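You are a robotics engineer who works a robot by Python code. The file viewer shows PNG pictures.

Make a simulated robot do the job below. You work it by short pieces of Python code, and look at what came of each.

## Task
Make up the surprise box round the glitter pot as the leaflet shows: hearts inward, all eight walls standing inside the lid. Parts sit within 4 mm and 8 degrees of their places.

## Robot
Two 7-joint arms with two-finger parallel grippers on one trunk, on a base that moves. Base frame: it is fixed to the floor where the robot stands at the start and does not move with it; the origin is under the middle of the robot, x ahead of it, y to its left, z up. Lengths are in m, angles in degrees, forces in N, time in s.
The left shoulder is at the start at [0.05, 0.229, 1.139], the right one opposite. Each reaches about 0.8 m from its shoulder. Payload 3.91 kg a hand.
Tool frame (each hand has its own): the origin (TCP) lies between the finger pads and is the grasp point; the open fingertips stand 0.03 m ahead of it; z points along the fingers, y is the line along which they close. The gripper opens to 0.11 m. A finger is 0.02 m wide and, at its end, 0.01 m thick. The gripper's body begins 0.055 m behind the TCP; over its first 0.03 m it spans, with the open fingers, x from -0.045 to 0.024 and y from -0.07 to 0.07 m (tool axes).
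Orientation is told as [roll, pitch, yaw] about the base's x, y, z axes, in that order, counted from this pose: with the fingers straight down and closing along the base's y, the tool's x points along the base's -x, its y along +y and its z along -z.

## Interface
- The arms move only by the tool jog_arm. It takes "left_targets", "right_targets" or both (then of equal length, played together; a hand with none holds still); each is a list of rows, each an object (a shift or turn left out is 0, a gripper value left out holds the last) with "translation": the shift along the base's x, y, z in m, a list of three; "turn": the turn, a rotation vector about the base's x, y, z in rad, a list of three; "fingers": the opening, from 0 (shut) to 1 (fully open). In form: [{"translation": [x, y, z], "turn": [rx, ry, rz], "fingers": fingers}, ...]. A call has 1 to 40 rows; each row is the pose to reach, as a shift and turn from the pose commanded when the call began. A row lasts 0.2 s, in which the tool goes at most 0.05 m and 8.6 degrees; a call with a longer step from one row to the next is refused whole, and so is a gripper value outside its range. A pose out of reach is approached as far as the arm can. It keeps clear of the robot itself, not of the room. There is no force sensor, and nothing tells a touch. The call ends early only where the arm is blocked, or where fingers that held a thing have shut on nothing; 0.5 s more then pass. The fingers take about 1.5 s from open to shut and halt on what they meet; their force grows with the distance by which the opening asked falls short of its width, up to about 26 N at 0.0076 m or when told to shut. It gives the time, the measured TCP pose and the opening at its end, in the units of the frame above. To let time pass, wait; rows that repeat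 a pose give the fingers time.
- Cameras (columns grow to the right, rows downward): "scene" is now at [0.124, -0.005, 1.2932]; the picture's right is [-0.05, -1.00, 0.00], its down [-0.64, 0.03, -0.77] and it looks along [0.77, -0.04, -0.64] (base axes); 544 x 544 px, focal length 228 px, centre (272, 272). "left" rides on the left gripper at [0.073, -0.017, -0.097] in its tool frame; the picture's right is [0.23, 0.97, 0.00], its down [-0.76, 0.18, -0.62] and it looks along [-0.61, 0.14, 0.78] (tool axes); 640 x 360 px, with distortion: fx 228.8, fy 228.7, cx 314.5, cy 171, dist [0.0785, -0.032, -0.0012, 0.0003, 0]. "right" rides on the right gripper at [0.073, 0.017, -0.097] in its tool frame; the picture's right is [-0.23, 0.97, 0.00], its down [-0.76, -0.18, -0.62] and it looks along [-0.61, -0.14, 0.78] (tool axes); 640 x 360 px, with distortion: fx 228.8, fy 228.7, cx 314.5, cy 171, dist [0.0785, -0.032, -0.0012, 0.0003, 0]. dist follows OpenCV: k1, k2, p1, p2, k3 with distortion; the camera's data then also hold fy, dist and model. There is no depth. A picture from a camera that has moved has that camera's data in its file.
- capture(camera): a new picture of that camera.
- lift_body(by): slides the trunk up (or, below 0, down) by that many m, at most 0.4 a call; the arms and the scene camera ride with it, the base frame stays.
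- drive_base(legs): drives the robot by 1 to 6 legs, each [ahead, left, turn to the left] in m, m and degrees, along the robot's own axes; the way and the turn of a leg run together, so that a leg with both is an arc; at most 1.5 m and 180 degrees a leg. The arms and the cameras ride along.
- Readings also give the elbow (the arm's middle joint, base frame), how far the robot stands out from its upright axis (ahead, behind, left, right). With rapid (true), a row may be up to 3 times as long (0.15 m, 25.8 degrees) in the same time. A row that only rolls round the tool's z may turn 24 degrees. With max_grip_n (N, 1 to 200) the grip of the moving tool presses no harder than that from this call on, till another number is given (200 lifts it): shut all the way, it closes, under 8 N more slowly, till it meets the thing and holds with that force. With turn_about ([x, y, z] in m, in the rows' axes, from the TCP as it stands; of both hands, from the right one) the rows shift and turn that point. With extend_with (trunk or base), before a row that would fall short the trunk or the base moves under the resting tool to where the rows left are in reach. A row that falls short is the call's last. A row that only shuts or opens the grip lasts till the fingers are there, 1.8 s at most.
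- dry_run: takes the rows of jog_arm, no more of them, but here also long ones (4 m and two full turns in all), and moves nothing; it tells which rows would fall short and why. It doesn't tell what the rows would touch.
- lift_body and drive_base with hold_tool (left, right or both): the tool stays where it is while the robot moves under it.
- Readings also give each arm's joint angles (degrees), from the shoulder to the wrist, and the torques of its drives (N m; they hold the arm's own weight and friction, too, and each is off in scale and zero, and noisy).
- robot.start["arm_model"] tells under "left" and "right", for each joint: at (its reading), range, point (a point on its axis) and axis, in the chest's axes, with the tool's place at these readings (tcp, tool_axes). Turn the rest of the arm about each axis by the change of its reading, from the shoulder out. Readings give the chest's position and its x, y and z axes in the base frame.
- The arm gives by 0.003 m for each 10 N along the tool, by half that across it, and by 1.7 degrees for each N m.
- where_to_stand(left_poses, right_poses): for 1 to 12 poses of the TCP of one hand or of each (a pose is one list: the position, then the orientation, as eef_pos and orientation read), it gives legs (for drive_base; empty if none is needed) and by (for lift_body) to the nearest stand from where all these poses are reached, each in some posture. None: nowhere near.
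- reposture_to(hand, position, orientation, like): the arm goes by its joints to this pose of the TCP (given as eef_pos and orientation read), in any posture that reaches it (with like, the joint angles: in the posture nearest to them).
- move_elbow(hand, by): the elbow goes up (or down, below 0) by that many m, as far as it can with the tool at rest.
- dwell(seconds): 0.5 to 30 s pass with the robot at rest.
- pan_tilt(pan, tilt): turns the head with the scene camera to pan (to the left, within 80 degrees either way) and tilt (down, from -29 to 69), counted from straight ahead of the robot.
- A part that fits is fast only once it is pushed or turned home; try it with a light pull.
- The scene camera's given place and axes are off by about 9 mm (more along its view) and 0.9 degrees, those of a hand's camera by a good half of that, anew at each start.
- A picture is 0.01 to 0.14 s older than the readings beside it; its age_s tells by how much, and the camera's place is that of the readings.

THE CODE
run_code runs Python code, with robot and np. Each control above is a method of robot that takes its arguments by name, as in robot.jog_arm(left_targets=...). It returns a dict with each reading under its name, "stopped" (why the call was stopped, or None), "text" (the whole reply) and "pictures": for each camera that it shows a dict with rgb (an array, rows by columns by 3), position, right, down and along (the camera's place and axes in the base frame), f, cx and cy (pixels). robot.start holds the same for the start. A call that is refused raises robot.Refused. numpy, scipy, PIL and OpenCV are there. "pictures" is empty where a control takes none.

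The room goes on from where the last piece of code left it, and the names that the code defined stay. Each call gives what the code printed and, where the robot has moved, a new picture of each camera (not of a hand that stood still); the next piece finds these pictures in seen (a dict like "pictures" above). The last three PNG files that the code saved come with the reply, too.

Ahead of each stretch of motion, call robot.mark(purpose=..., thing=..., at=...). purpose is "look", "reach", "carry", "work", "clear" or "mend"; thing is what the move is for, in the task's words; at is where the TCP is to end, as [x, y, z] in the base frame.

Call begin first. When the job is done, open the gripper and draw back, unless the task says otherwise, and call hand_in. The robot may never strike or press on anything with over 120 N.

Request:
begin()

```text
The code runs in /workdir/runs/start0.
time_s: 0.0
left_eef_pos: [0.3946, 0.1361, 1.1333]
left_orientation: [0.0, 0.1, 0.2]
left_grip_width: 0.1099
left_joint angles: [111.1, 37.6, -81.2, 105.4, -67.4, 105.7, -107.7]
left_joint torques: [12.41, -1.39, 4.36, -1.52, -0.02, -0.1, 0.04]
left_elbow: [0.29, 0.4044, 1.2359]
right_eef_pos: [0.3739, -0.1858, 1.1602]
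right_orientation: [0.0, 0.0, 0.0]
right_grip_width: 0.1102
right_joint angles: [107.4, 44.5, -70.3, 108.5, -66.1, 115.2, -108.4]
right_joint torques: [7.83, -1.85, 3.95, -2.11, 0.02, -0.03, 0.02]
right_elbow: [0.2713, -0.4337, 1.214]
trunk travel left (down, up): [-0.359, 0.144]
robot x, y, heading: [0.0053, 0.0002, 0.3]
stands out: [0.439, 0.295, 0.465, 0.501]
chest position: [-0.0005, 0.0014, 1.1384]
chest axes: [[1.0, 0.0, 0.0], [0.0, 1.0, 0.0], [0.0, 0.0, 1.0]]
head pan, tilt: [-3.0, 40.0]
at 0 s; pictures: scene, right, left
```

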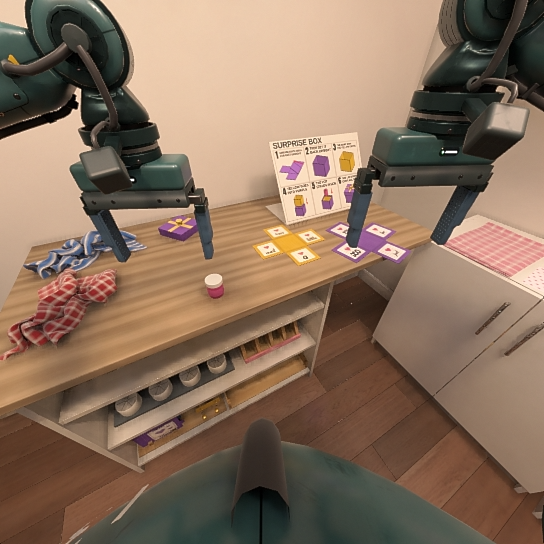

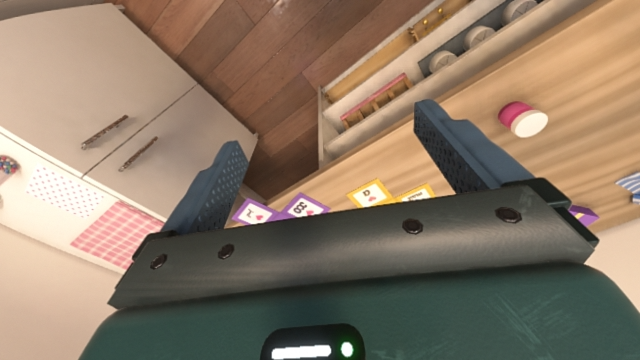

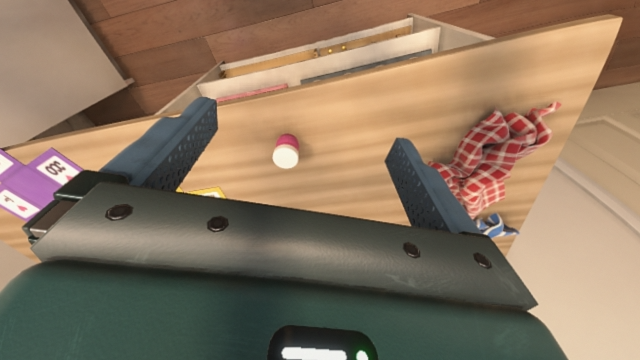

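```python
from PIL import Image
import cv2, json
s=robot.start
print(s.keys())
print(s['text'] if 'text' in s else '')
print(json.dumps(s['arm_model'],indent=0)[:4000])
p=s['pictures']['scene']
print({k:v for k,v in p.items() if k!='rgb'})
def crop(pic,x0,y0,x1,y1,sc,name):
    im=Image.fromarray(pic['rgb'][y0:y1,x0:x1]).resize(((x1-x0)*sc,(y1-y0)*sc),Image.LANCZOS)
    im.save(name)
crop(p,260,120,380,240,8,'a.png')
crop(p,140,190,440,320,4,'b.png')
```

```text
dict_keys(['stopped', 'text', 'time_s', 'left_eef_pos', 'left_orientation', 'left_grip_width', 'left_joint angles', 'left_joint torques', 'left_elbow', 'right_eef_pos', 'right_orientation', 'right_grip_width', 'right_joint angles', 'right_joint torques', 'right_elbow', 'trunk travel left (down, up)', 'robot x, y, heading', 'stands out', 'chest position', 'chest axes', 'head pan, tilt', 'pictures', 'arm_model'])
time_s: 0.0
left_eef_pos: [0.3946, 0.1361, 1.1333]
left_orientation: [0.0, 0.1, 0.2]
left_grip_width: 0.1099
left_joint angles: [111.1, 37.6, -81.2, 105.4, -67.4, 105.7, -107.7]
left_joint torques: [12.41, -1.39, 4.36, -1.52, -0.02, -0.1, 0.04]
left_elbow: [0.29, 0.4044, 1.2359]
right_eef_pos: [0.3739, -0.1858, 1.1602]
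right_orientation: [0.0, 0.0, 0.0]
right_grip_width: 0.1102
right_joint angles: [107.4, 44.5, -70.3, 108.5, -66.1, 115.2, -108.4]
right_joint torques: [7.83, -1.85, 3.95, -2.11, 0.02, -0.03, 0.02]
right_elbow: [0.2713, -0.4337, 1.214]
trunk travel left (down, up): [-0.359, 0.144]
robot x, y, heading: [0.0053, 0.0002, 0.3]
stands out: [0.439, 0.295, 0.465, 0.501]
chest position: [-0.0005, 0.0014, 1.1384]
chest axes: [[1.0, 0.0, 0.0], [0.0, 1.0, 0.0], [0.0, 0.0, 1.0]]
head pan, tilt: [-3.0, 40.0]
{
"left": {
"at": [
111.12,
37.63,
-81.17,
105.41,
-67.36,
105.73,
-107.66
],
"range": [
[
-66.0,
170.0
],
[
-23.0,
147.0
],
[
-147.0,
147.0
],
[
2.0,
144.0
],
[
-164.0,
164.0
],
[
-115.0,
115.0
],
[
-172.0,
172.0
]
],
"point": [
[
0.05,
0.1646,
0.0
],
[
0.05,
0.229,
0.0
],
[
0.1187,
0.2858,
0.0265
],
[
0.2892,
0.4026,
0.0957
],
[
0.3342,
0.3223,
0.1292
],
[
0.394,
0.1353,
0.1847
],
[
0.394,
0.1352,
0.1297
]
],
"axis": [
[
0.0,
-1.0,
0.0
],
[
-0.3603,
0.0,
0.9328
],
[
-0.7387,
-0.6106,
-0.2853
],
[
0.4435,
-0.1216,
-0.888
],
[
-0.293,
0.9166,
-0.2719
],
[
0.9525,
0.3046,
0.0006
],
[
-0.0008,
0.0006,
1.0
]
],
"slides": [
false,
false,
false,
false,
false,
false,
false
],
"tcp": [
0.3941,
0.1352,
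-0.0053
],
"tool_axes": [
[
-1.0,
-0.0013,
-0.0008
],
[
-0.0013,
1.0,
-0.0006
],
[
0.0008,
-0.0006,
-1.0
]
]
},
"right": {
"at": [
107.39,
44.54,
-70.25,
108.5,
-66.08,
115.16,
-108.41
],
"range": [
[
-66.0,
170.0
],
[
-23.0,
147.0
],
[
-147.0,
147.0
],
[
2.0,
144.0
],
[
-164.0,
164.0
],
[
-115.0,
115.0
],
[
-172.0,
172.0
]
],
"point": [
[
0.05,
-0.1646,
0.0
],
[
0.05,
-0.229,
0.0
],
[
0.1133,
-0.2942,
0.0198
],
[
0.2714,
-0.433,
0.0764
],
[
0.3151,
-0.3596,
0.1246
],
[
0.3735,
-0.1844,
0.2113
],
[
0.3735,
-0.1844,
0.1563
]
],
"axis": [
[
0.0,
-1.0,
0.0
],
[
0.2989,
0.0,
-0.9543
],
[
0.6802,
-0.7014,
0.213
],
[
-0.5074,
-0.2408,
0.8274
],
[
0.2859,
0.8587,
0.4253
],
[
-0.9488,
0.3158,
0.0
],
[
0.0,
0.0001,
-1.0
]
],
"slides": [
false,
false,
false,
false,
false,
false,
false
],
"tcp": [
0.3735,
-0.1844,
0.0213
],
"tool_axes": [
[
-1.0,
0.0,
0.0
],
[
0.0,
1.0,
0.0001
],
[
0.0,
0.0001,
-1.0
]
]
}
}
{'position': array([ 0.124 , -0.005 ,  1.2932]), 'right': array([-0.0523, -0.9986,  0.    ]), 'down': array([-0.6414,  0.0336, -0.7665]), 'along': array([ 0.7654, -0.0401, -0.6423]), 'f': 227.7, 'cx': 272.0, 'cy': 272.0, 'age_s': 0.052}
at 0 s; pictures: a.png, b.png
```

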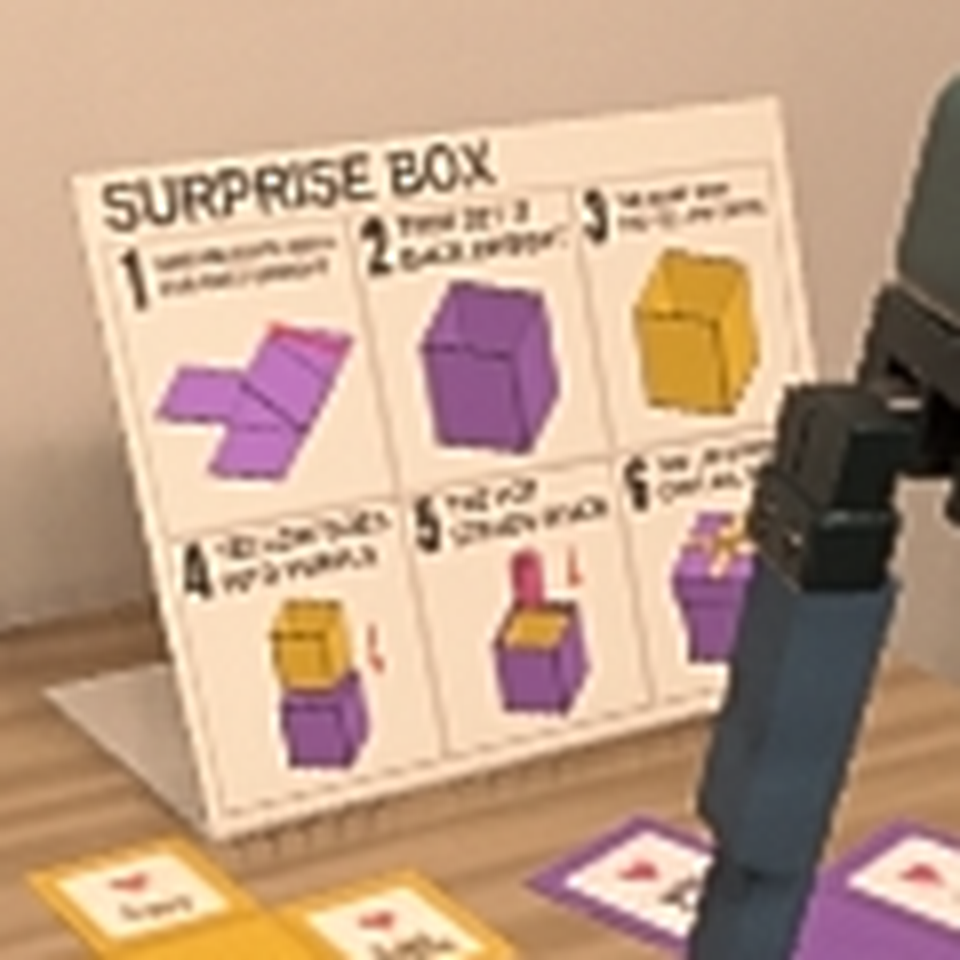

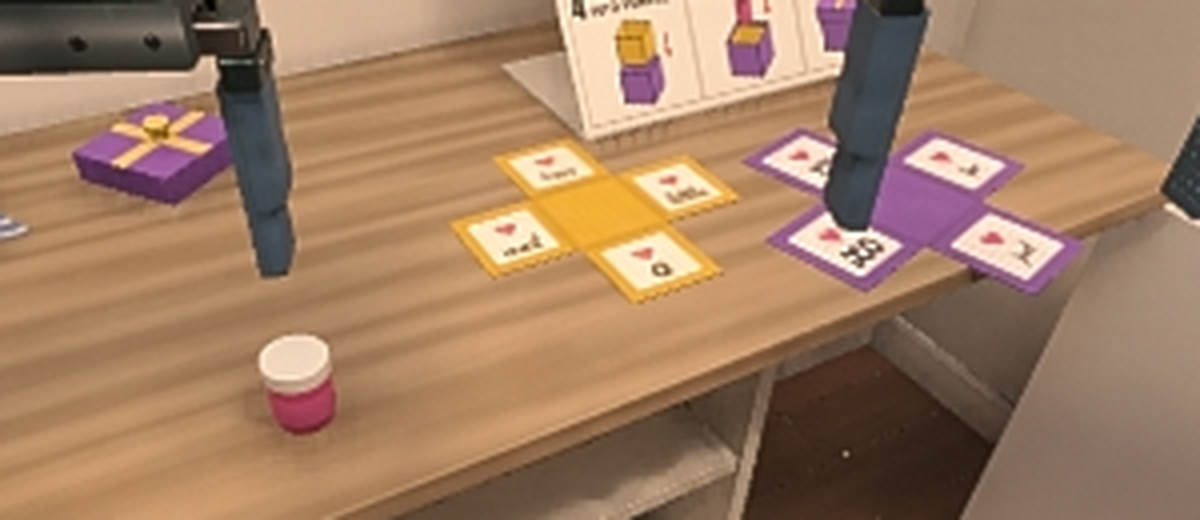

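```python
P0=s['pictures']
for k in ['left','right']:
    print({a:v for a,v in P0[k].items() if a!='rgb'})
def ray(pic,u,v):
    if 'dist' in pic:
        K=np.array([[pic['f'],0,pic['cx']],[0,pic.get('fy',pic['f']),pic['cy']],[0,0,1]])
        x,y=cv2.undistortPointsIter(np.array([[[u,v]]],float),K,np.array(pic['dist'],float),None,None,(cv2.TERM_CRITERIA_COUNT|cv2.TERM_CRITERIA_EPS,100,1e-9))[0,0]
    else:
        x=(u-pic['cx'])/pic['f'];y=(v-pic['cy'])/pic['f']
    d=np.array(pic['along'])+x*np.array(pic['right'])+y*np.array(pic['down'])
    return np.array(pic['position']),d/np.linalg.norm(d)
def onz(pic,u,v,z):
    o,d=ray(pic,u,v); return o+d*(z-o[2])/d[2]
def tri(*obs):
    A=np.zeros((3,3));b=np.zeros(3);rs=[]
    for pic,u,v in obs:
        o,d=ray(pic,u,v);M=np.eye(3)-np.outer(d,d);A+=M;b+=M@o;rs.append((o,M))
    X=np.linalg.solve(A,b)
    return X,[round(float(np.linalg.norm(M@(X-o))),4) for o,M in rs]
def proj(pic,X):
    X=np.atleast_2d(np.array(X,float))-np.array(pic['position'])
    c=np.stack([X@np.array(pic['right']),X@np.array(pic['down']),X@np.array(pic['along'])],1)
    x=c[:,0]/c[:,2];y=c[:,1]/c[:,2]
    if 'dist' in pic:
        k1,k2,p1,p2,k3=pic['dist'];r2=x*x+y*y;f=1+k1*r2+k2*r2**2+k3*r2**3
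        x,y=x*f+2*p1*x*y+p2*(r2+2*x*x),y*f+p1*(r2+2*y*y)+2*p2*x*y
    return np.stack([pic['cx']+pic['f']*x,pic['cy']+pic.get('fy',pic['f'])*y],1)
np.set_printoptions(precision=4,suppress=True,linewidth=150)
print(tri((P0['scene'],213.3,279.3),(P0['left'],285.5,157),(P0['right'],530,123.5)))
crop(P0['right'],220,160,460,240,5,'a.png')
crop(P0['left'],0,120,320,240,4,'b.png')
crop(P0['scene'],0,0,544,544,2,'c.png')
```

```text
{'position': array([0.3227, 0.1182, 1.2318]), 'right': array([-0.2286,  0.9736, -0.0015]), 'down': array([0.7611, 0.1796, 0.6232]), 'along': array([ 0.607 ,  0.1414, -0.7821]), 'f': 228.8, 'cx': 314.5, 'cy': 171.0, 'fy': 228.7, 'dist': array([ 0.0785, -0.032 , -0.0012,  0.0003,  0.    ]), 'model': 'radial', 'age_s': 0.038}
{'position': array([ 0.3002, -0.1669,  1.2568]), 'right': array([ 2.271e-01,  9.738e-01, -5.000e-04]), 'down': array([ 0.7613, -0.1773,  0.6237]), 'along': array([ 0.6073, -0.1421, -0.7817]), 'f': 228.8, 'cx': 314.5, 'cy': 171.0, 'fy': 228.7, 'dist': array([ 0.0785, -0.032 , -0.0012,  0.0003,  0.    ]), 'model': 'radial', 'age_s': 0.025}
(array([0.5468, 0.1192, 0.9204]), [0.0023, 0.0018, 0.0008])
at 0 s; pictures: a.png, b.png, c.png
```

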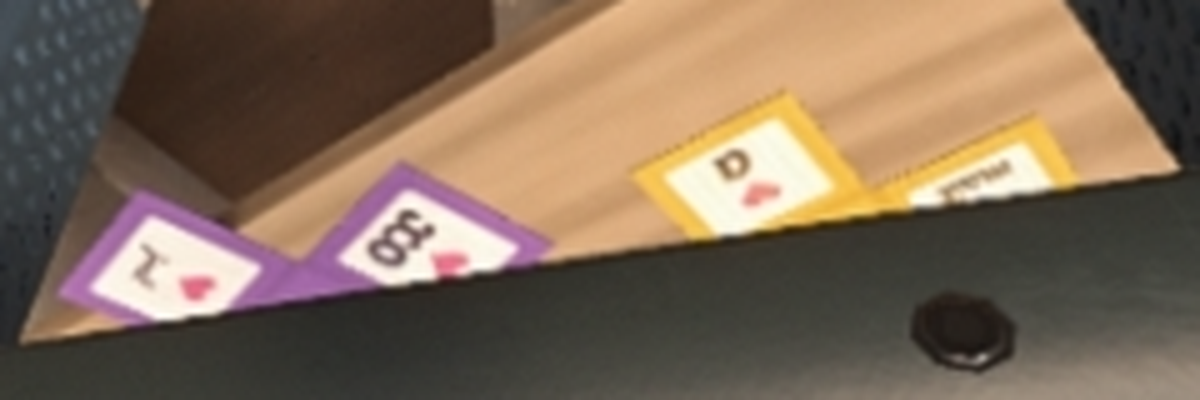

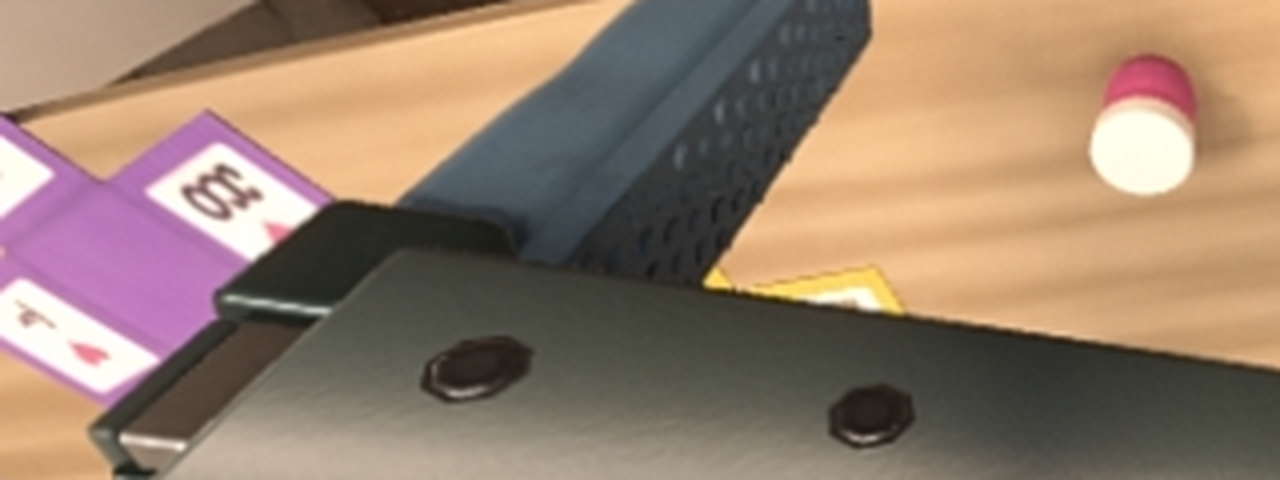

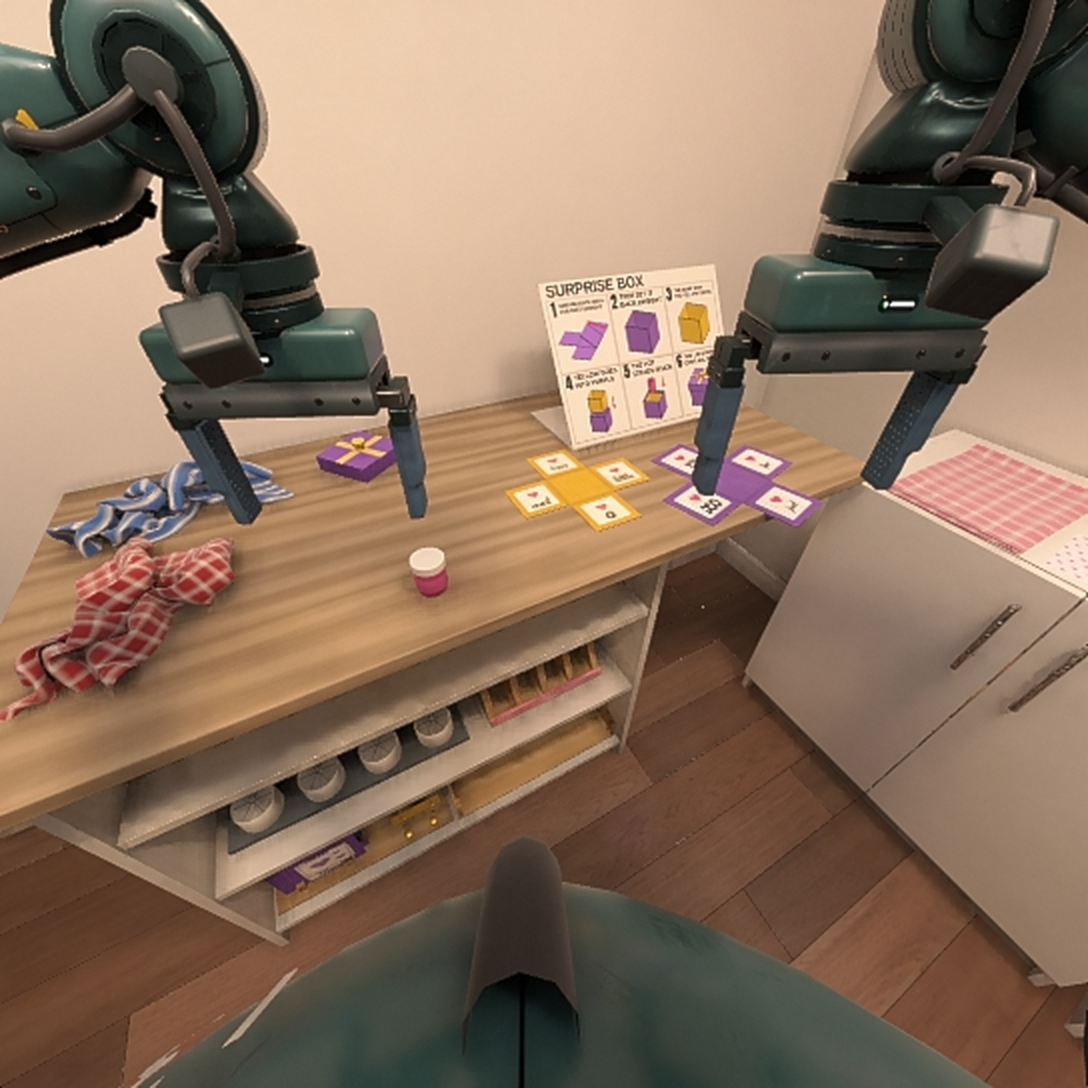

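```python
S=P0['scene'];Rr=P0['right'];L=P0['left']
def c2(x0,y0,sc,u,v): return (x0+u/sc-0.5,y0+v/sc-0.5)
sb=lambda u,v:c2(140,190,4,u,v)
ra=lambda u,v:c2(220,160,5,u,v)
lb=lambda u,v:c2(0,120,4,u,v)
print(tri((S,*sb(637,304)),(Rr,*ra(788,90))))
print(tri((S,*sb(724,271)),(Rr,*ra(630,172))))
print(tri((S,*sb(493,279)),(Rr,*ra(1037,113)),(L,*lb(877,264))))
print(tri((S,*sb(865,292)),(Rr,*ra(402,160)),(L,*lb(207,108))))
print(tri((S,*sb(1032,297)),(Rr,*ra(137,188))))
print(tri((S,*sb(1084,243)),(Rr,*ra(57,294))))
print(tri((S,*sb(766,241)),(Rr,*ra(555,242))))
def topview(pic,z,x0,x1,y0,y1,res=0.001,name=None,grid=0.05):
    xs=np.arange(x1,x0,-res);ys=np.arange(y1,y0,-res)
    X,Y=np.meshgrid(xs,ys,indexing='ij')
    pts=np.stack([X.ravel(),Y.ravel(),np.full(X.size,z)],1)
    uv=proj(pic,pts).astype(np.float32)
    rel=pts-np.array(pic['position']);dep=rel@np.array(pic['along'])
    bad=(dep<=0)|(dep/np.linalg.norm(rel,axis=1)<0.5)
    uv[bad]=-10
    im=cv2.remap(pic['rgb'],uv[:,0].reshape(X.shape),uv[:,1].reshape(X.shape),cv2.INTER_CUBIC)
    im=np.ascontiguousarray(im)
    if grid:
        ov=im.copy()
        for gx in np.arange(np.ceil(x0/grid)*grid,x1,grid):
            r=int(round((x1-gx)/res));cv2.line(ov,(0,r),(im.shape[1],r),(0,0,0),1);cv2.putText(im,'%.2f'%gx,(2,r-2),0,0.4,(0,0,255),1);cv2.putText(ov,'%.2f'%gx,(2,r-2),0,0.4,(0,0,255),1)
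        for gy in np.arange(np.ceil(y0/grid)*grid,y1,grid):
            c=int(round((y1-gy)/res));cv2.line(ov,(c,0),(c,im.shape[0]),(0,0,0),1);cv2.putText(im,'%.2f'%gy,(c+2,12),0,0.4,(0,0,255),1);cv2.putText(ov,'%.2f'%gy,(c+2,12),0,0.4,(0,0,255),1)
        im=cv2.addWeighted(im,0.75,ov,0.25,0)
    if name: Image.fromarray(im).save(name)
    return im
topview(S,0.875,0.2,1.3,-1.0,0.7,0.0015,'a.png',0.1);
```

```text
(array([ 0.6372, -0.1095,  0.8838]), [0.0001, 0.0001])
(array([ 0.6704, -0.1809,  0.8852]), [0.0011, 0.0011])
(array([ 0.6857, -0.0041,  0.8729]), [0.0021, 0.0008, 0.0014])
(array([ 0.6528, -0.2839,  0.8737]), [0.0019, 0.0027, 0.0016])
(array([ 0.6334, -0.4033,  0.8803]), [0.0013, 0.0013])
(array([ 0.6735, -0.4562,  0.8992]), [0.001, 0.001])
(array([ 0.7081, -0.2225,  0.8853]), [0.001, 0.001])
at 0 s; pictures: a.png
```

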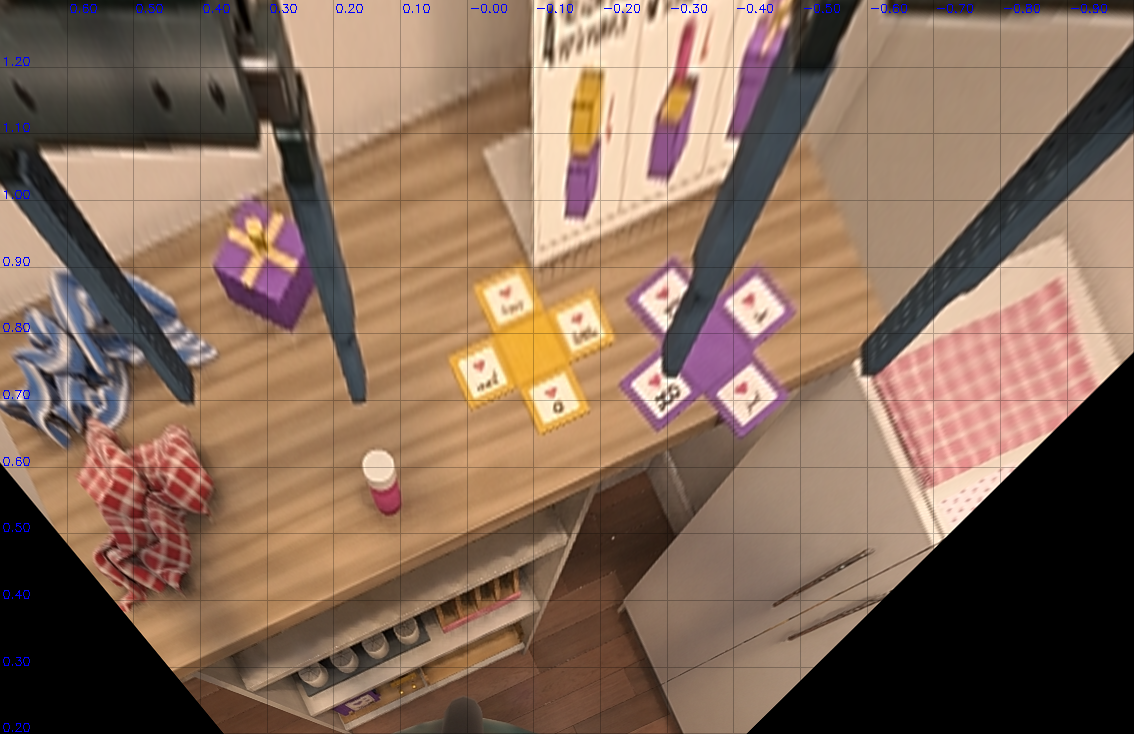

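```python
# cabinet bottom corner, table corners
print('cab low corner',tri((S,372.5,338),(Rr,256,137),(L,127,82)))
print('table leg R foot',tri((S,311,375),(Rr,321,88),(L,220,62)))
print('table leg L foot',tri((S,143,471),(L,411,15)))
print('handle1',tri((S,477,333),(Rr,126,118)),tri((S,509,303),(Rr,83,147)))
for z in (0.875,0.88):
    e=[onz(S,u,v,z) for u,v in [(0,412),(150,354.5),(300,293),(430,239)]]
    e+=[onz(L,u,v,z) for u,v in [(619,17),(400,64),(10,148)]]
    e=np.array(e);print(e)
    print(np.degrees(np.arctan(np.polyfit(e[:4,1],e[:4,0],1)[0])),np.degrees(np.arctan(np.polyfit(e[4:,1],e[4:,0],1)[0])))
topview(L,0.878,0.2,1.0,-0.8,0.7,0.0015,'a.png',0.1);
topview(Rr,0.878,0.2,1.0,-0.8,0.7,0.0015,'b.png',0.1);
```

```text
cab low corner (array([ 0.8677, -0.635 ,  0.1321]), [0.0035, 0.0041, 0.0025])
table leg R foot (array([ 0.6803, -0.2298,  0.1226]), [0.0083, 0.0064, 0.0021])
table leg L foot (array([0.3391, 0.5173, 0.076 ]), [0.0074, 0.0074])
handle1 (array([ 0.4206, -0.5373,  0.8366]), [0.0223, 0.0223]) (array([ 0.41  , -0.5167,  0.9586]), [0.0177, 0.0177])
[[ 0.2868  0.4357  0.875 ]
 [ 0.379   0.2255  0.875 ]
 [ 0.5345 -0.0987  0.875 ]
 [ 0.7712 -0.5859  0.875 ]
 [ 0.2666  0.5035  0.875 ]
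 [ 0.3817  0.2568  0.875 ]
 [ 0.6744 -0.3578  0.875 ]]
-25.460813392619507 -25.36060248948775
[[ 0.2849  0.4304  0.88  ]
 [ 0.376   0.2228  0.88  ]
 [ 0.5296 -0.0976  0.88  ]
 [ 0.7634 -0.579   0.88  ]
 [ 0.2674  0.4981  0.88  ]
 [ 0.3808  0.2549  0.88  ]
 [ 0.6694 -0.3511  0.88  ]]
-25.460813392619517 -25.36060248948775
at 0 s; pictures: a.png, b.png
```

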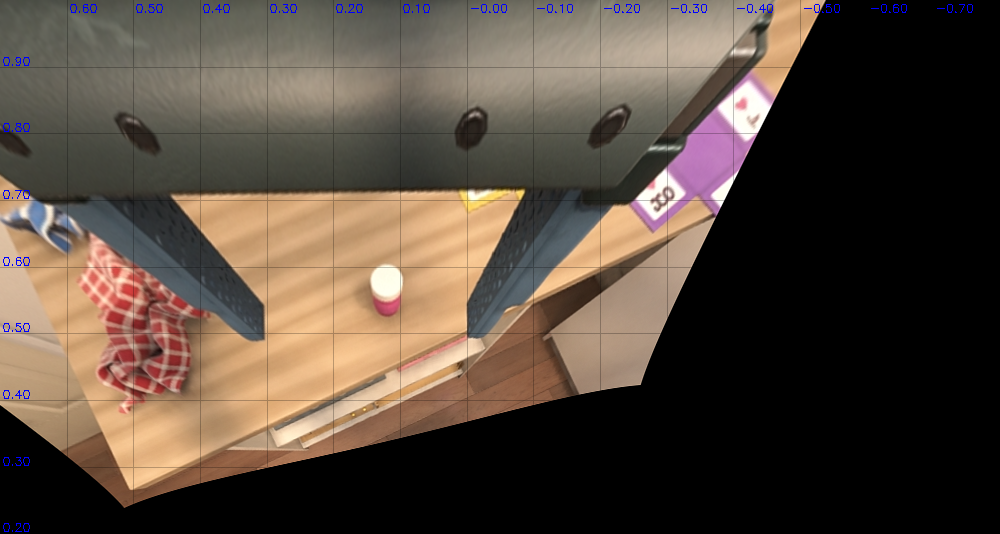

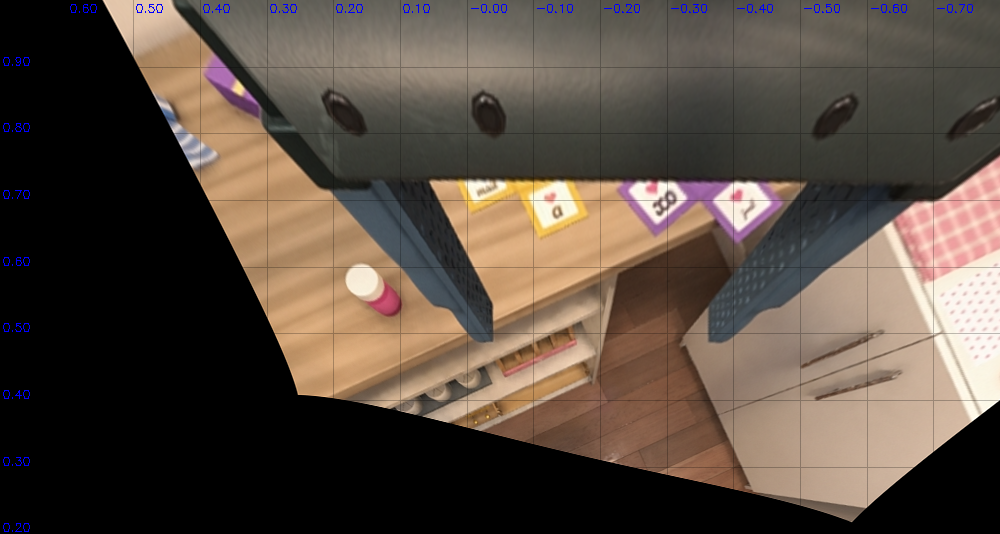

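```python
robot.mark(purpose="look",thing="floor on the way to the crosses",at=s['right_eef_pos'])
r=robot.pan_tilt(pan=-62,tilt=50)
print(r['text'])
```

```text
time_s: 1.7
left_eef_pos: [0.3946, 0.1361, 1.1333]
left_orientation: [0.0, 0.1, 0.2]
left_grip_width: 0.1099
left_joint angles: [111.1, 37.6, -81.2, 105.4, -67.4, 105.7, -107.7]
left_joint torques: [12.51, -1.61, 4.49, -1.65, -0.01, -0.08, 0.0]
left_elbow: [0.29, 0.4044, 1.2359]
right_eef_pos: [0.3739, -0.1858, 1.1602]
right_orientation: [0.0, 0.0, 0.0]
right_grip_width: 0.1102
right_joint angles: [107.4, 44.5, -70.3, 108.5, -66.1, 115.2, -108.4]
right_joint torques: [7.8, -1.89, 3.99, -2.09, 0.02, -0.05, 0.05]
right_elbow: [0.2713, -0.4337, 1.214]
trunk travel left (down, up): [-0.359, 0.144]
robot x, y, heading: [0.0053, 0.0002, 0.3]
stands out: [0.439, 0.295, 0.465, 0.501]
chest position: [-0.0005, 0.0014, 1.1384]
chest axes: [[1.0, 0.0, 0.0], [0.0, 1.0, 0.0], [0.0, 0.0, 1.0]]
head pan, tilt: [-61.9, 50.0]
at 2 s; pictures: scene
```

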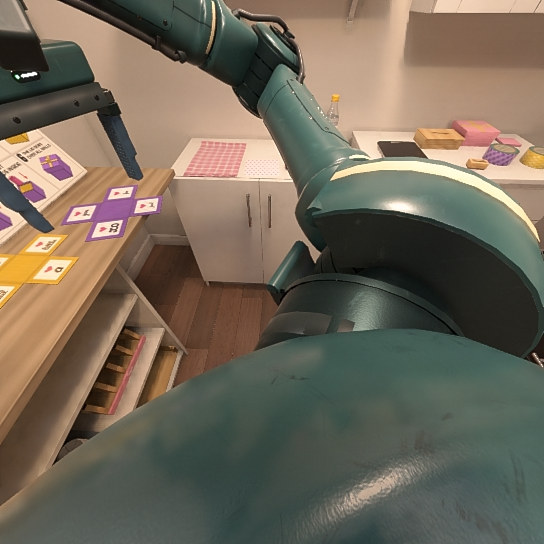

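```python
S1=seen['scene']
crop(S1,0,120,110,250,8,'a.png')
crop(S1,0,170,180,320,6,'b.png')
TH=np.radians(25.4);U=np.array([np.cos(TH),np.sin(TH),0]);V=np.array([-np.sin(TH),np.cos(TH),0]);Z=np.array([0,0,1.])
def uv(p): p=np.array(p);return np.array([p@U,p@V,p[2]])
def W(u,v,z): return u*U+v*V+z*Z
for nm,(a,b,z) in dict(cabtop=(175,178,0.85),cabtop2=(290,179,0.85),cabbot=(206,282,0.05),desk=(500,183,0.75),desk2=(352,133,0.75),edge=(174,170,0.878),edge2=(0,440,0.878),leg=(187,352,0)).items():
    print(nm,uv(onz(S1,a,b,z)))
```

```text
cabtop [ 0.4316 -0.8967  0.85  ]
cabtop2 [ 0.0017 -0.9096  0.85  ]
cabbot [ 0.5218 -1.0154  0.05  ]
desk [-0.9473 -1.1083  0.75  ]
desk2 [-0.3902 -1.6827  0.75  ]
edge [ 0.4277 -0.9018  0.878 ]
edge2 [ 0.4157 -0.1042  0.878 ]
leg [ 0.5331 -0.5547  0.    ]
at 2 s; pictures: a.png, b.png
```

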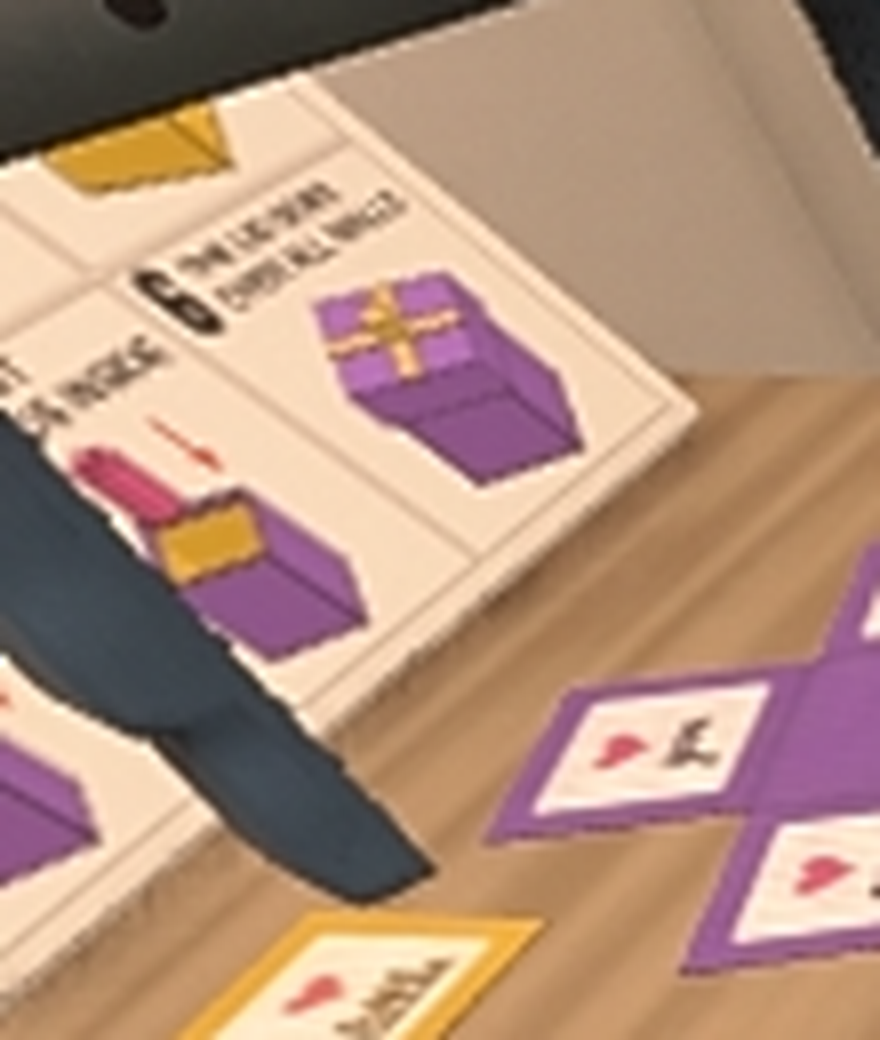

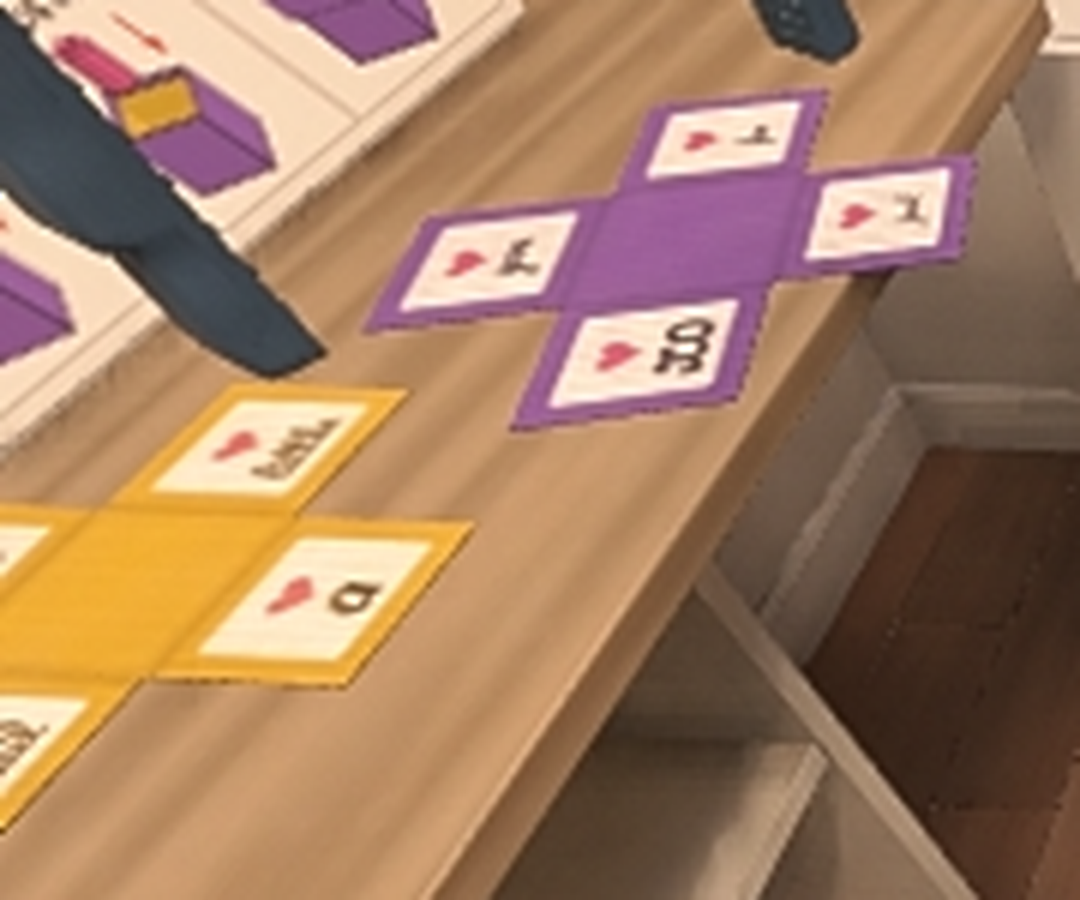

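```python
def leg_to(cur,x,y,h):
    dh=np.radians(h-cur[2]);a=np.radians(cur[2])+dh/2
    d=np.array([x-cur[0],y-cur[1]]);k=np.sinc(dh/2/np.pi)
    return [float((np.cos(a)*d[0]+np.sin(a)*d[1])/k),float((-np.sin(a)*d[0]+np.cos(a)*d[1])/k),float(h-cur[2])]
g=W(0.08,-0.50,0)
leg=leg_to(r['robot x, y, heading'],g[0],g[1],25.4);print(leg)
robot.mark(purpose="reach",thing="purple cross",at=W(0.08+0.37,-0.50-0.187,1.16).tolist())
r=robot.drive_base(legs=[leg])
print(r['text'])
r=robot.pan_tilt(pan=0,tilt=45)
```

```text
[0.18298223194496735, -0.47346323004199087, 25.099999999999998]
time_s: 6.5
left_eef_pos: [0.5767, -0.126, 1.1336]
left_orientation: [0.1, 0.0, 25.3]
left_grip_width: 0.1099
left_joint angles: [111.1, 37.6, -81.2, 105.4, -67.4, 105.7, -107.7]
left_joint torques: [12.42, -1.11, 4.61, -1.59, 0.03, -0.09, 0.03]
left_elbow: [0.365, 0.0692, 1.2363]
right_eef_pos: [0.693, -0.4231, 1.1609]
right_orientation: [0.1, 0.0, 25.3]
right_grip_width: 0.1102
right_joint angles: [107.4, 44.5, -70.3, 108.5, -66.1, 115.2, -108.4]
right_joint torques: [7.83, -2.06, 3.96, -2.05, 0.0, -0.01, 0.03]
right_elbow: [0.7062, -0.6898, 1.2145]
trunk travel left (down, up): [-0.359, 0.144]
robot x, y, heading: [0.2783, -0.4162, 25.4]
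stands out: [0.439, 0.295, 0.465, 0.501]
chest position: [0.2767, -0.4161, 1.139]
chest axes: [[0.9044, 0.4267, -0.0002], [-0.4267, 0.9044, -0.0001], [0.0001, 0.0001, 1.0]]
head pan, tilt: [-61.9, 50.0]
at 8 s; pictures: scene, right, left
```

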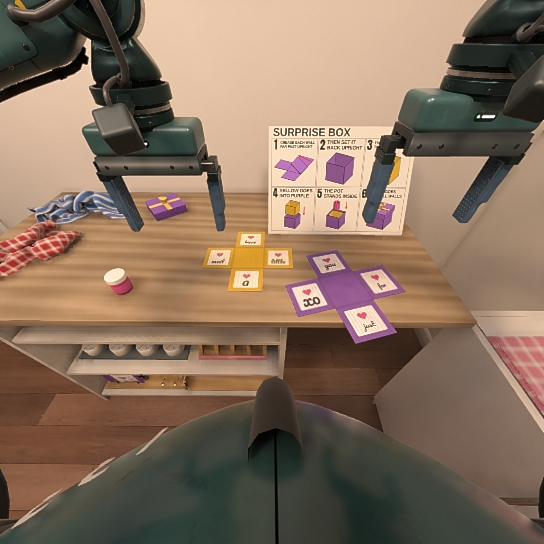

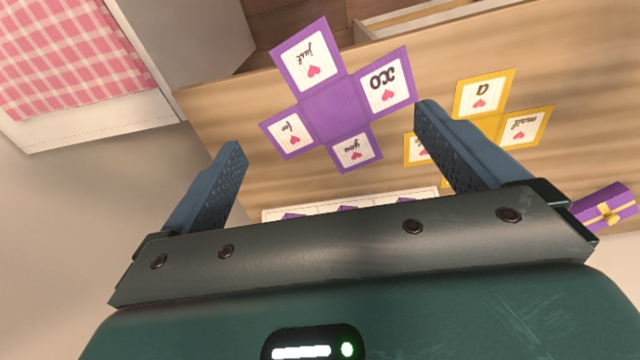

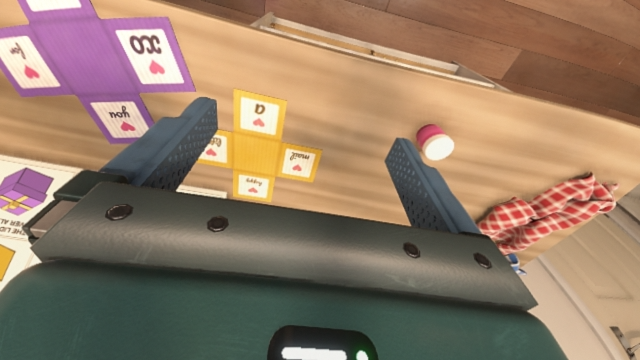

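```python
P1=dict(seen);r1=r
crop(P1['scene'],190,120,420,350,5,'a.png')
crop(P1['right'],240,0,570,200,4,'b.png')
crop(P1['left'],0,0,340,220,4,'c.png')
```

```text
at 8 s; pictures: a.png, b.png, c.png
```

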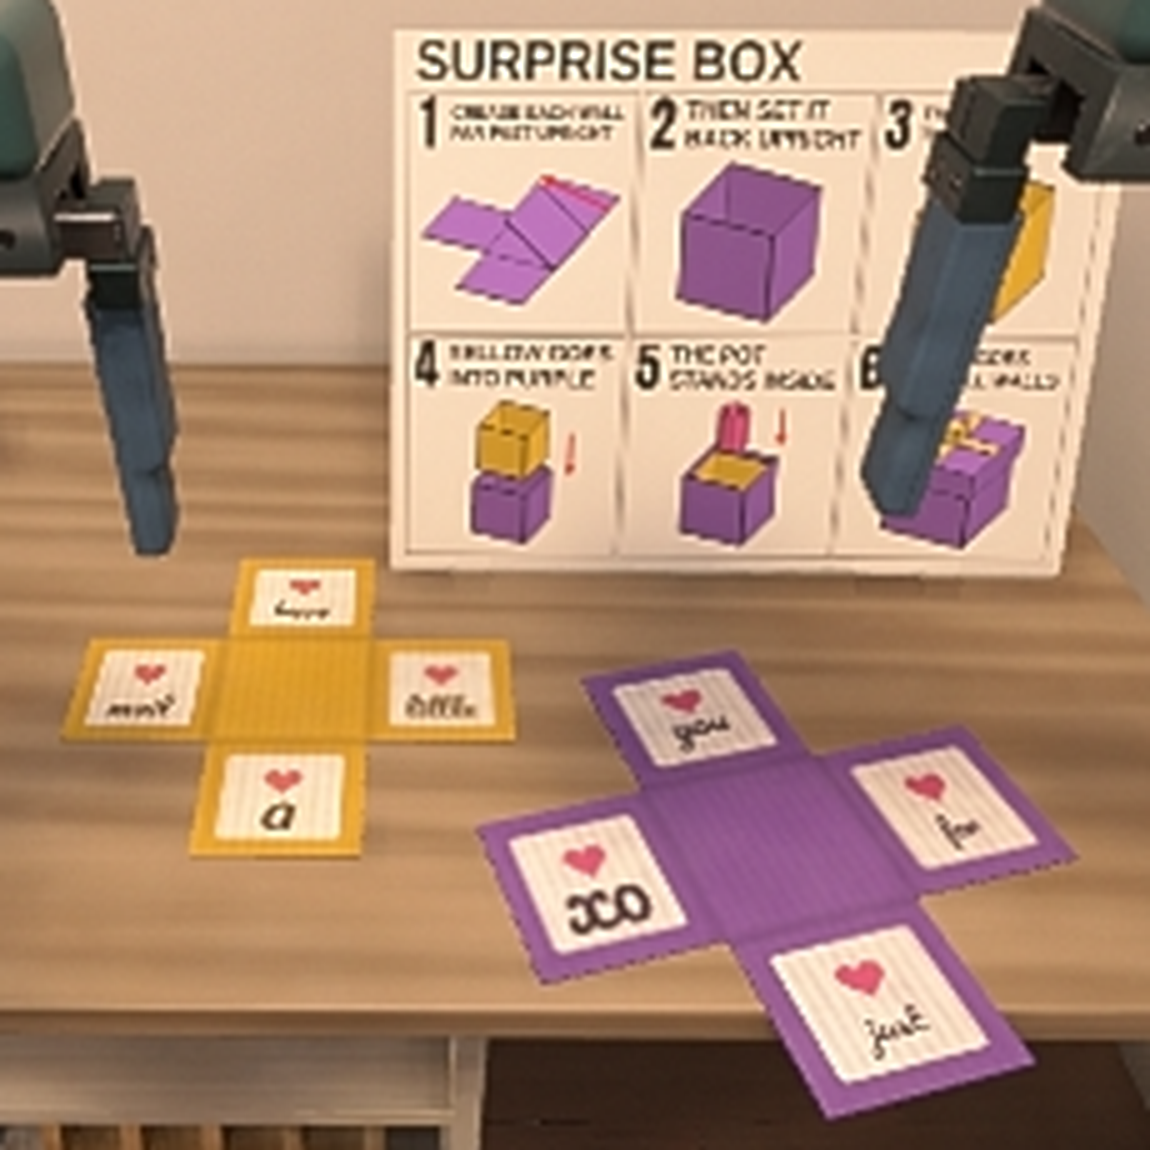

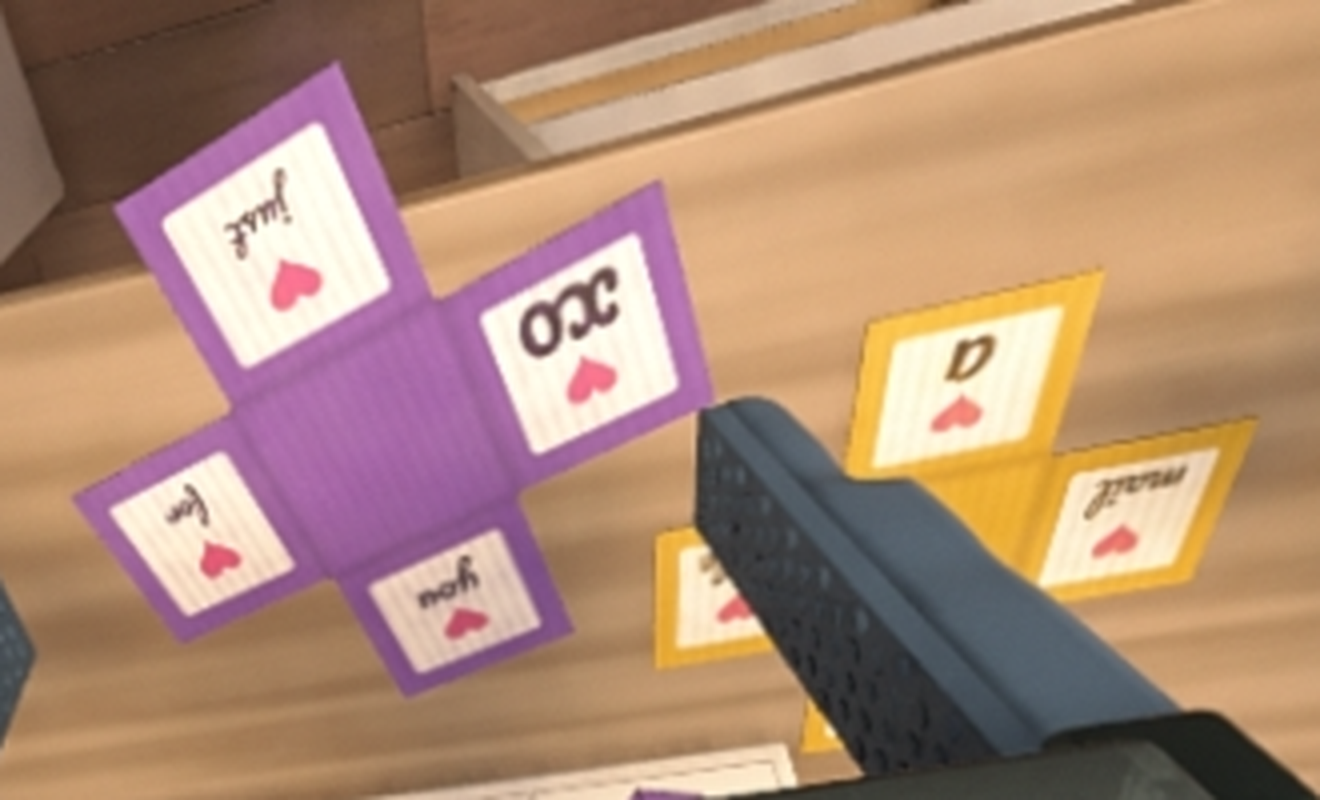

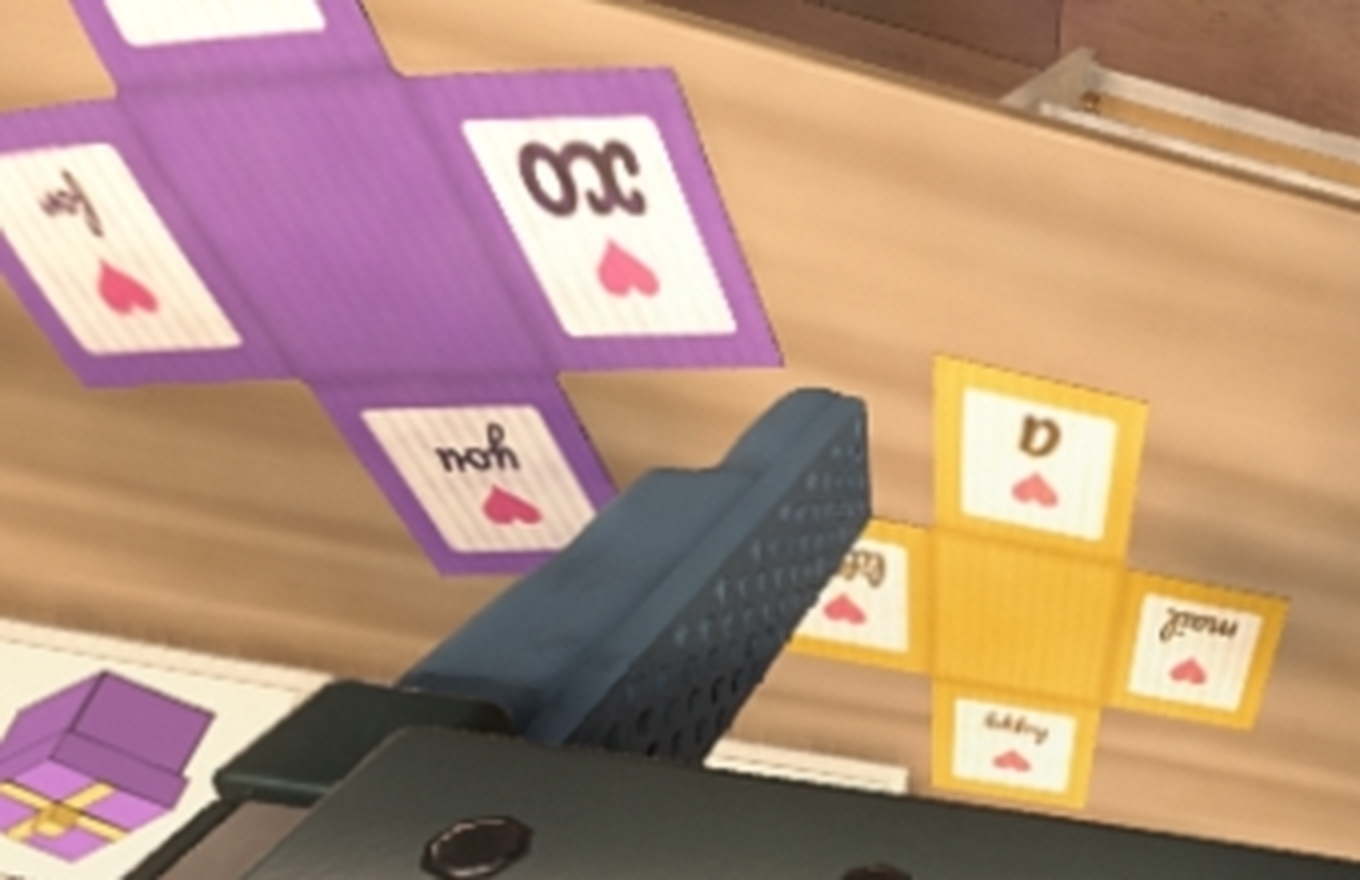

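```python
sa=lambda u,v:c2(190,120,5,u,v)
rb=lambda u,v:c2(240,0,4,u,v)
lc=lambda u,v:c2(0,0,4,u,v)
# names: p/y ; flap n(ear) f(ar) l r ; corner
OBS={ # name: {cam:(u,v)}
'p_n_l':dict(scene=sa(829,1121),right=rb(339,59)),
'p_n_r':dict(scene=sa(1038,1061),right=rb(112,205)),
'p_l_n':dict(scene=sa(541,985),right=rb(662,178),left=lc(673,67)),
'p_l_f':dict(scene=sa(475,829),right=rb(715,404),left=lc(785,367)),
'p_r_n':dict(scene=sa(1079,857),right=rb(71,496)),
'p_r_f':dict(scene=sa(973,725),right=rb(180,645),left=lc(84,388)),
'p_f_l':dict(scene=sa(580,678),right=rb(575,632)),
'p_f_r':dict(scene=sa(737,649),right=rb(407,698),left=lc(441,577)),
'p_i_nl':dict(scene=sa(724,941),right=rb(436,298),left=lc(398,76)),
'p_i_nr':dict(scene=sa(919,896),right=rb(229,410),left=lc(116,97)),
'p_i_fl':dict(scene=sa(638,793),right=rb(519,492),left=lc(558,374)),
'p_i_fr':dict(scene=sa(814,755),right=rb(334,579),left=lc(302,381)),
'y_n_l':dict(scene=sa(190,856),right=rb(1106,267),left=lc(1149,402)),
'y_n_r':dict(scene=sa(362,857),right=rb(866,323),left=lc(934,354)),
'y_l_n':dict(scene=sa(61,741),right=rb(1258,417),left=lc(1291,599)),
'y_l_f':dict(scene=sa(91,639),right=rb(1193,583),left=lc(1254,730)),
'y_r_n':dict(scene=sa(517,742),right=rb(656,533)),
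'y_r_f':dict(scene=sa(511,641),right=rb(655,668)),
'y_f_l':dict(scene=sa(240,559),left=lc(1085,809)),
'y_f_r':dict(scene=sa(374,559),right=rb(802,754),left=lc(933,791)),
'y_i_nl':dict(scene=sa(209,742),right=rb(1054,453),left=lc(1127,568)),
'y_i_fl':dict(scene=sa(227,637),left=lc(1102,707)),
}
PT={}
for k,o in OBS.items():
    X,e=tri(*[(P1[c],*o[c]) for c in o]);PT[k]=X
    t=''
    if 'left' in o and 'right' in o:
        X2,e2=tri(*[(P1[c],*o[c]) for c in ('left','right')]);t=(uv(X2),e2)
    print(k,uv(X),e,t)
crop(P1['right'],130,80,600,260,3,'a.png')
crop(P1['left'],30,80,520,260,3,'b.png')
crop(P1['scene'],80,90,240,240,7,'c.png')
```

```text
p_n_l [ 0.4071 -0.657   0.8729] [0.0011, 0.0011] 
p_n_r [ 0.4305 -0.7469  0.8765] [0.0005, 0.0005] 
p_l_n [ 0.4697 -0.5504  0.8742] [0.0013, 0.0008, 0.001] (array([ 0.4699, -0.55  ,  0.876 ]), [0.0003, 0.0003])
p_l_f [ 0.5612 -0.5264  0.8724] [0.0017, 0.0012, 0.001] (array([ 0.561 , -0.5265,  0.8748]), [0.0002, 0.0002])
p_r_n [ 0.5352 -0.806   0.8792] [0.0003, 0.0003] 
p_r_f [ 0.6309 -0.7885  0.8735] [0.0036, 0.0027, 0.0022] (array([ 0.6307, -0.7859,  0.8742]), [0.0016, 0.0016])
p_f_l [ 0.666  -0.5882  0.8762] [0.0002, 0.0002] 
p_f_r [ 0.6915 -0.6781  0.8755] [0.0014, 0.0017, 0.0016] (array([ 0.6916, -0.6774,  0.8753]), [0.0015, 0.0015])
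p_i_nl [ 0.4921 -0.6342  0.874 ] [0.001, 0.0011, 0.0018] (array([ 0.4921, -0.6344,  0.8751]), [0.0014, 0.0014])
p_i_nr [ 0.5169 -0.7271  0.8744] [0.0008, 0.0018, 0.0024] (array([ 0.5168, -0.7264,  0.8756]), [0.002, 0.002])
p_i_fl [ 0.5837 -0.609   0.8729] [0.0011, 0.0005, 0.0015] (array([ 0.5835, -0.6089,  0.8743]), [0.0009, 0.0009])
p_i_fr [ 0.6079 -0.701   0.8755] [0.0014, 0.0011, 0.0015] (array([ 0.6077, -0.6999,  0.8768]), [0.0011, 0.0011])
y_n_l [ 0.5411 -0.3898  0.875 ] [0.0015, 0.0011, 0.0005] (array([ 0.5411, -0.3893,  0.876 ]), [0.0004, 0.0004])
y_n_r [ 0.5418 -0.4716  0.8736] [0.0011, 0.0008, 0.0007] (array([ 0.5417, -0.4716,  0.8751]), [0.0001, 0.0001])
y_l_n [ 0.6202 -0.3117  0.874 ] [0.0013, 0.0018, 0.0013] (array([ 0.6202, -0.3111,  0.8744]), [0.0014, 0.0014])
y_l_f [ 0.7027 -0.3109  0.8753] [0.0015, 0.002, 0.0018] (array([ 0.7031, -0.3099,  0.8751]), [0.0017, 0.0017])
y_r_n [ 0.6175 -0.5499  0.8752] [0.0006, 0.0006] 
y_r_f [ 0.6942 -0.5514  0.8804] [0.0006, 0.0006] 
y_f_l [ 0.7791 -0.3892  0.8758] [0.0006, 0.0006] 
y_f_r [ 0.7827 -0.4712  0.8739] [0.0012, 0.0011, 0.0014] (array([ 0.7829, -0.4705,  0.8738]), [0.0011, 0.0011])
y_i_nl [ 0.6185 -0.3885  0.875 ] [0.0019, 0.001, 0.001] (array([ 0.6186, -0.3876,  0.8755]), [0.0, 0.0])
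y_i_fl [ 0.7049 -0.3892  0.8737] [0.0007, 0.0007]
at 8 s; pictures: a.png, b.png, c.png
```

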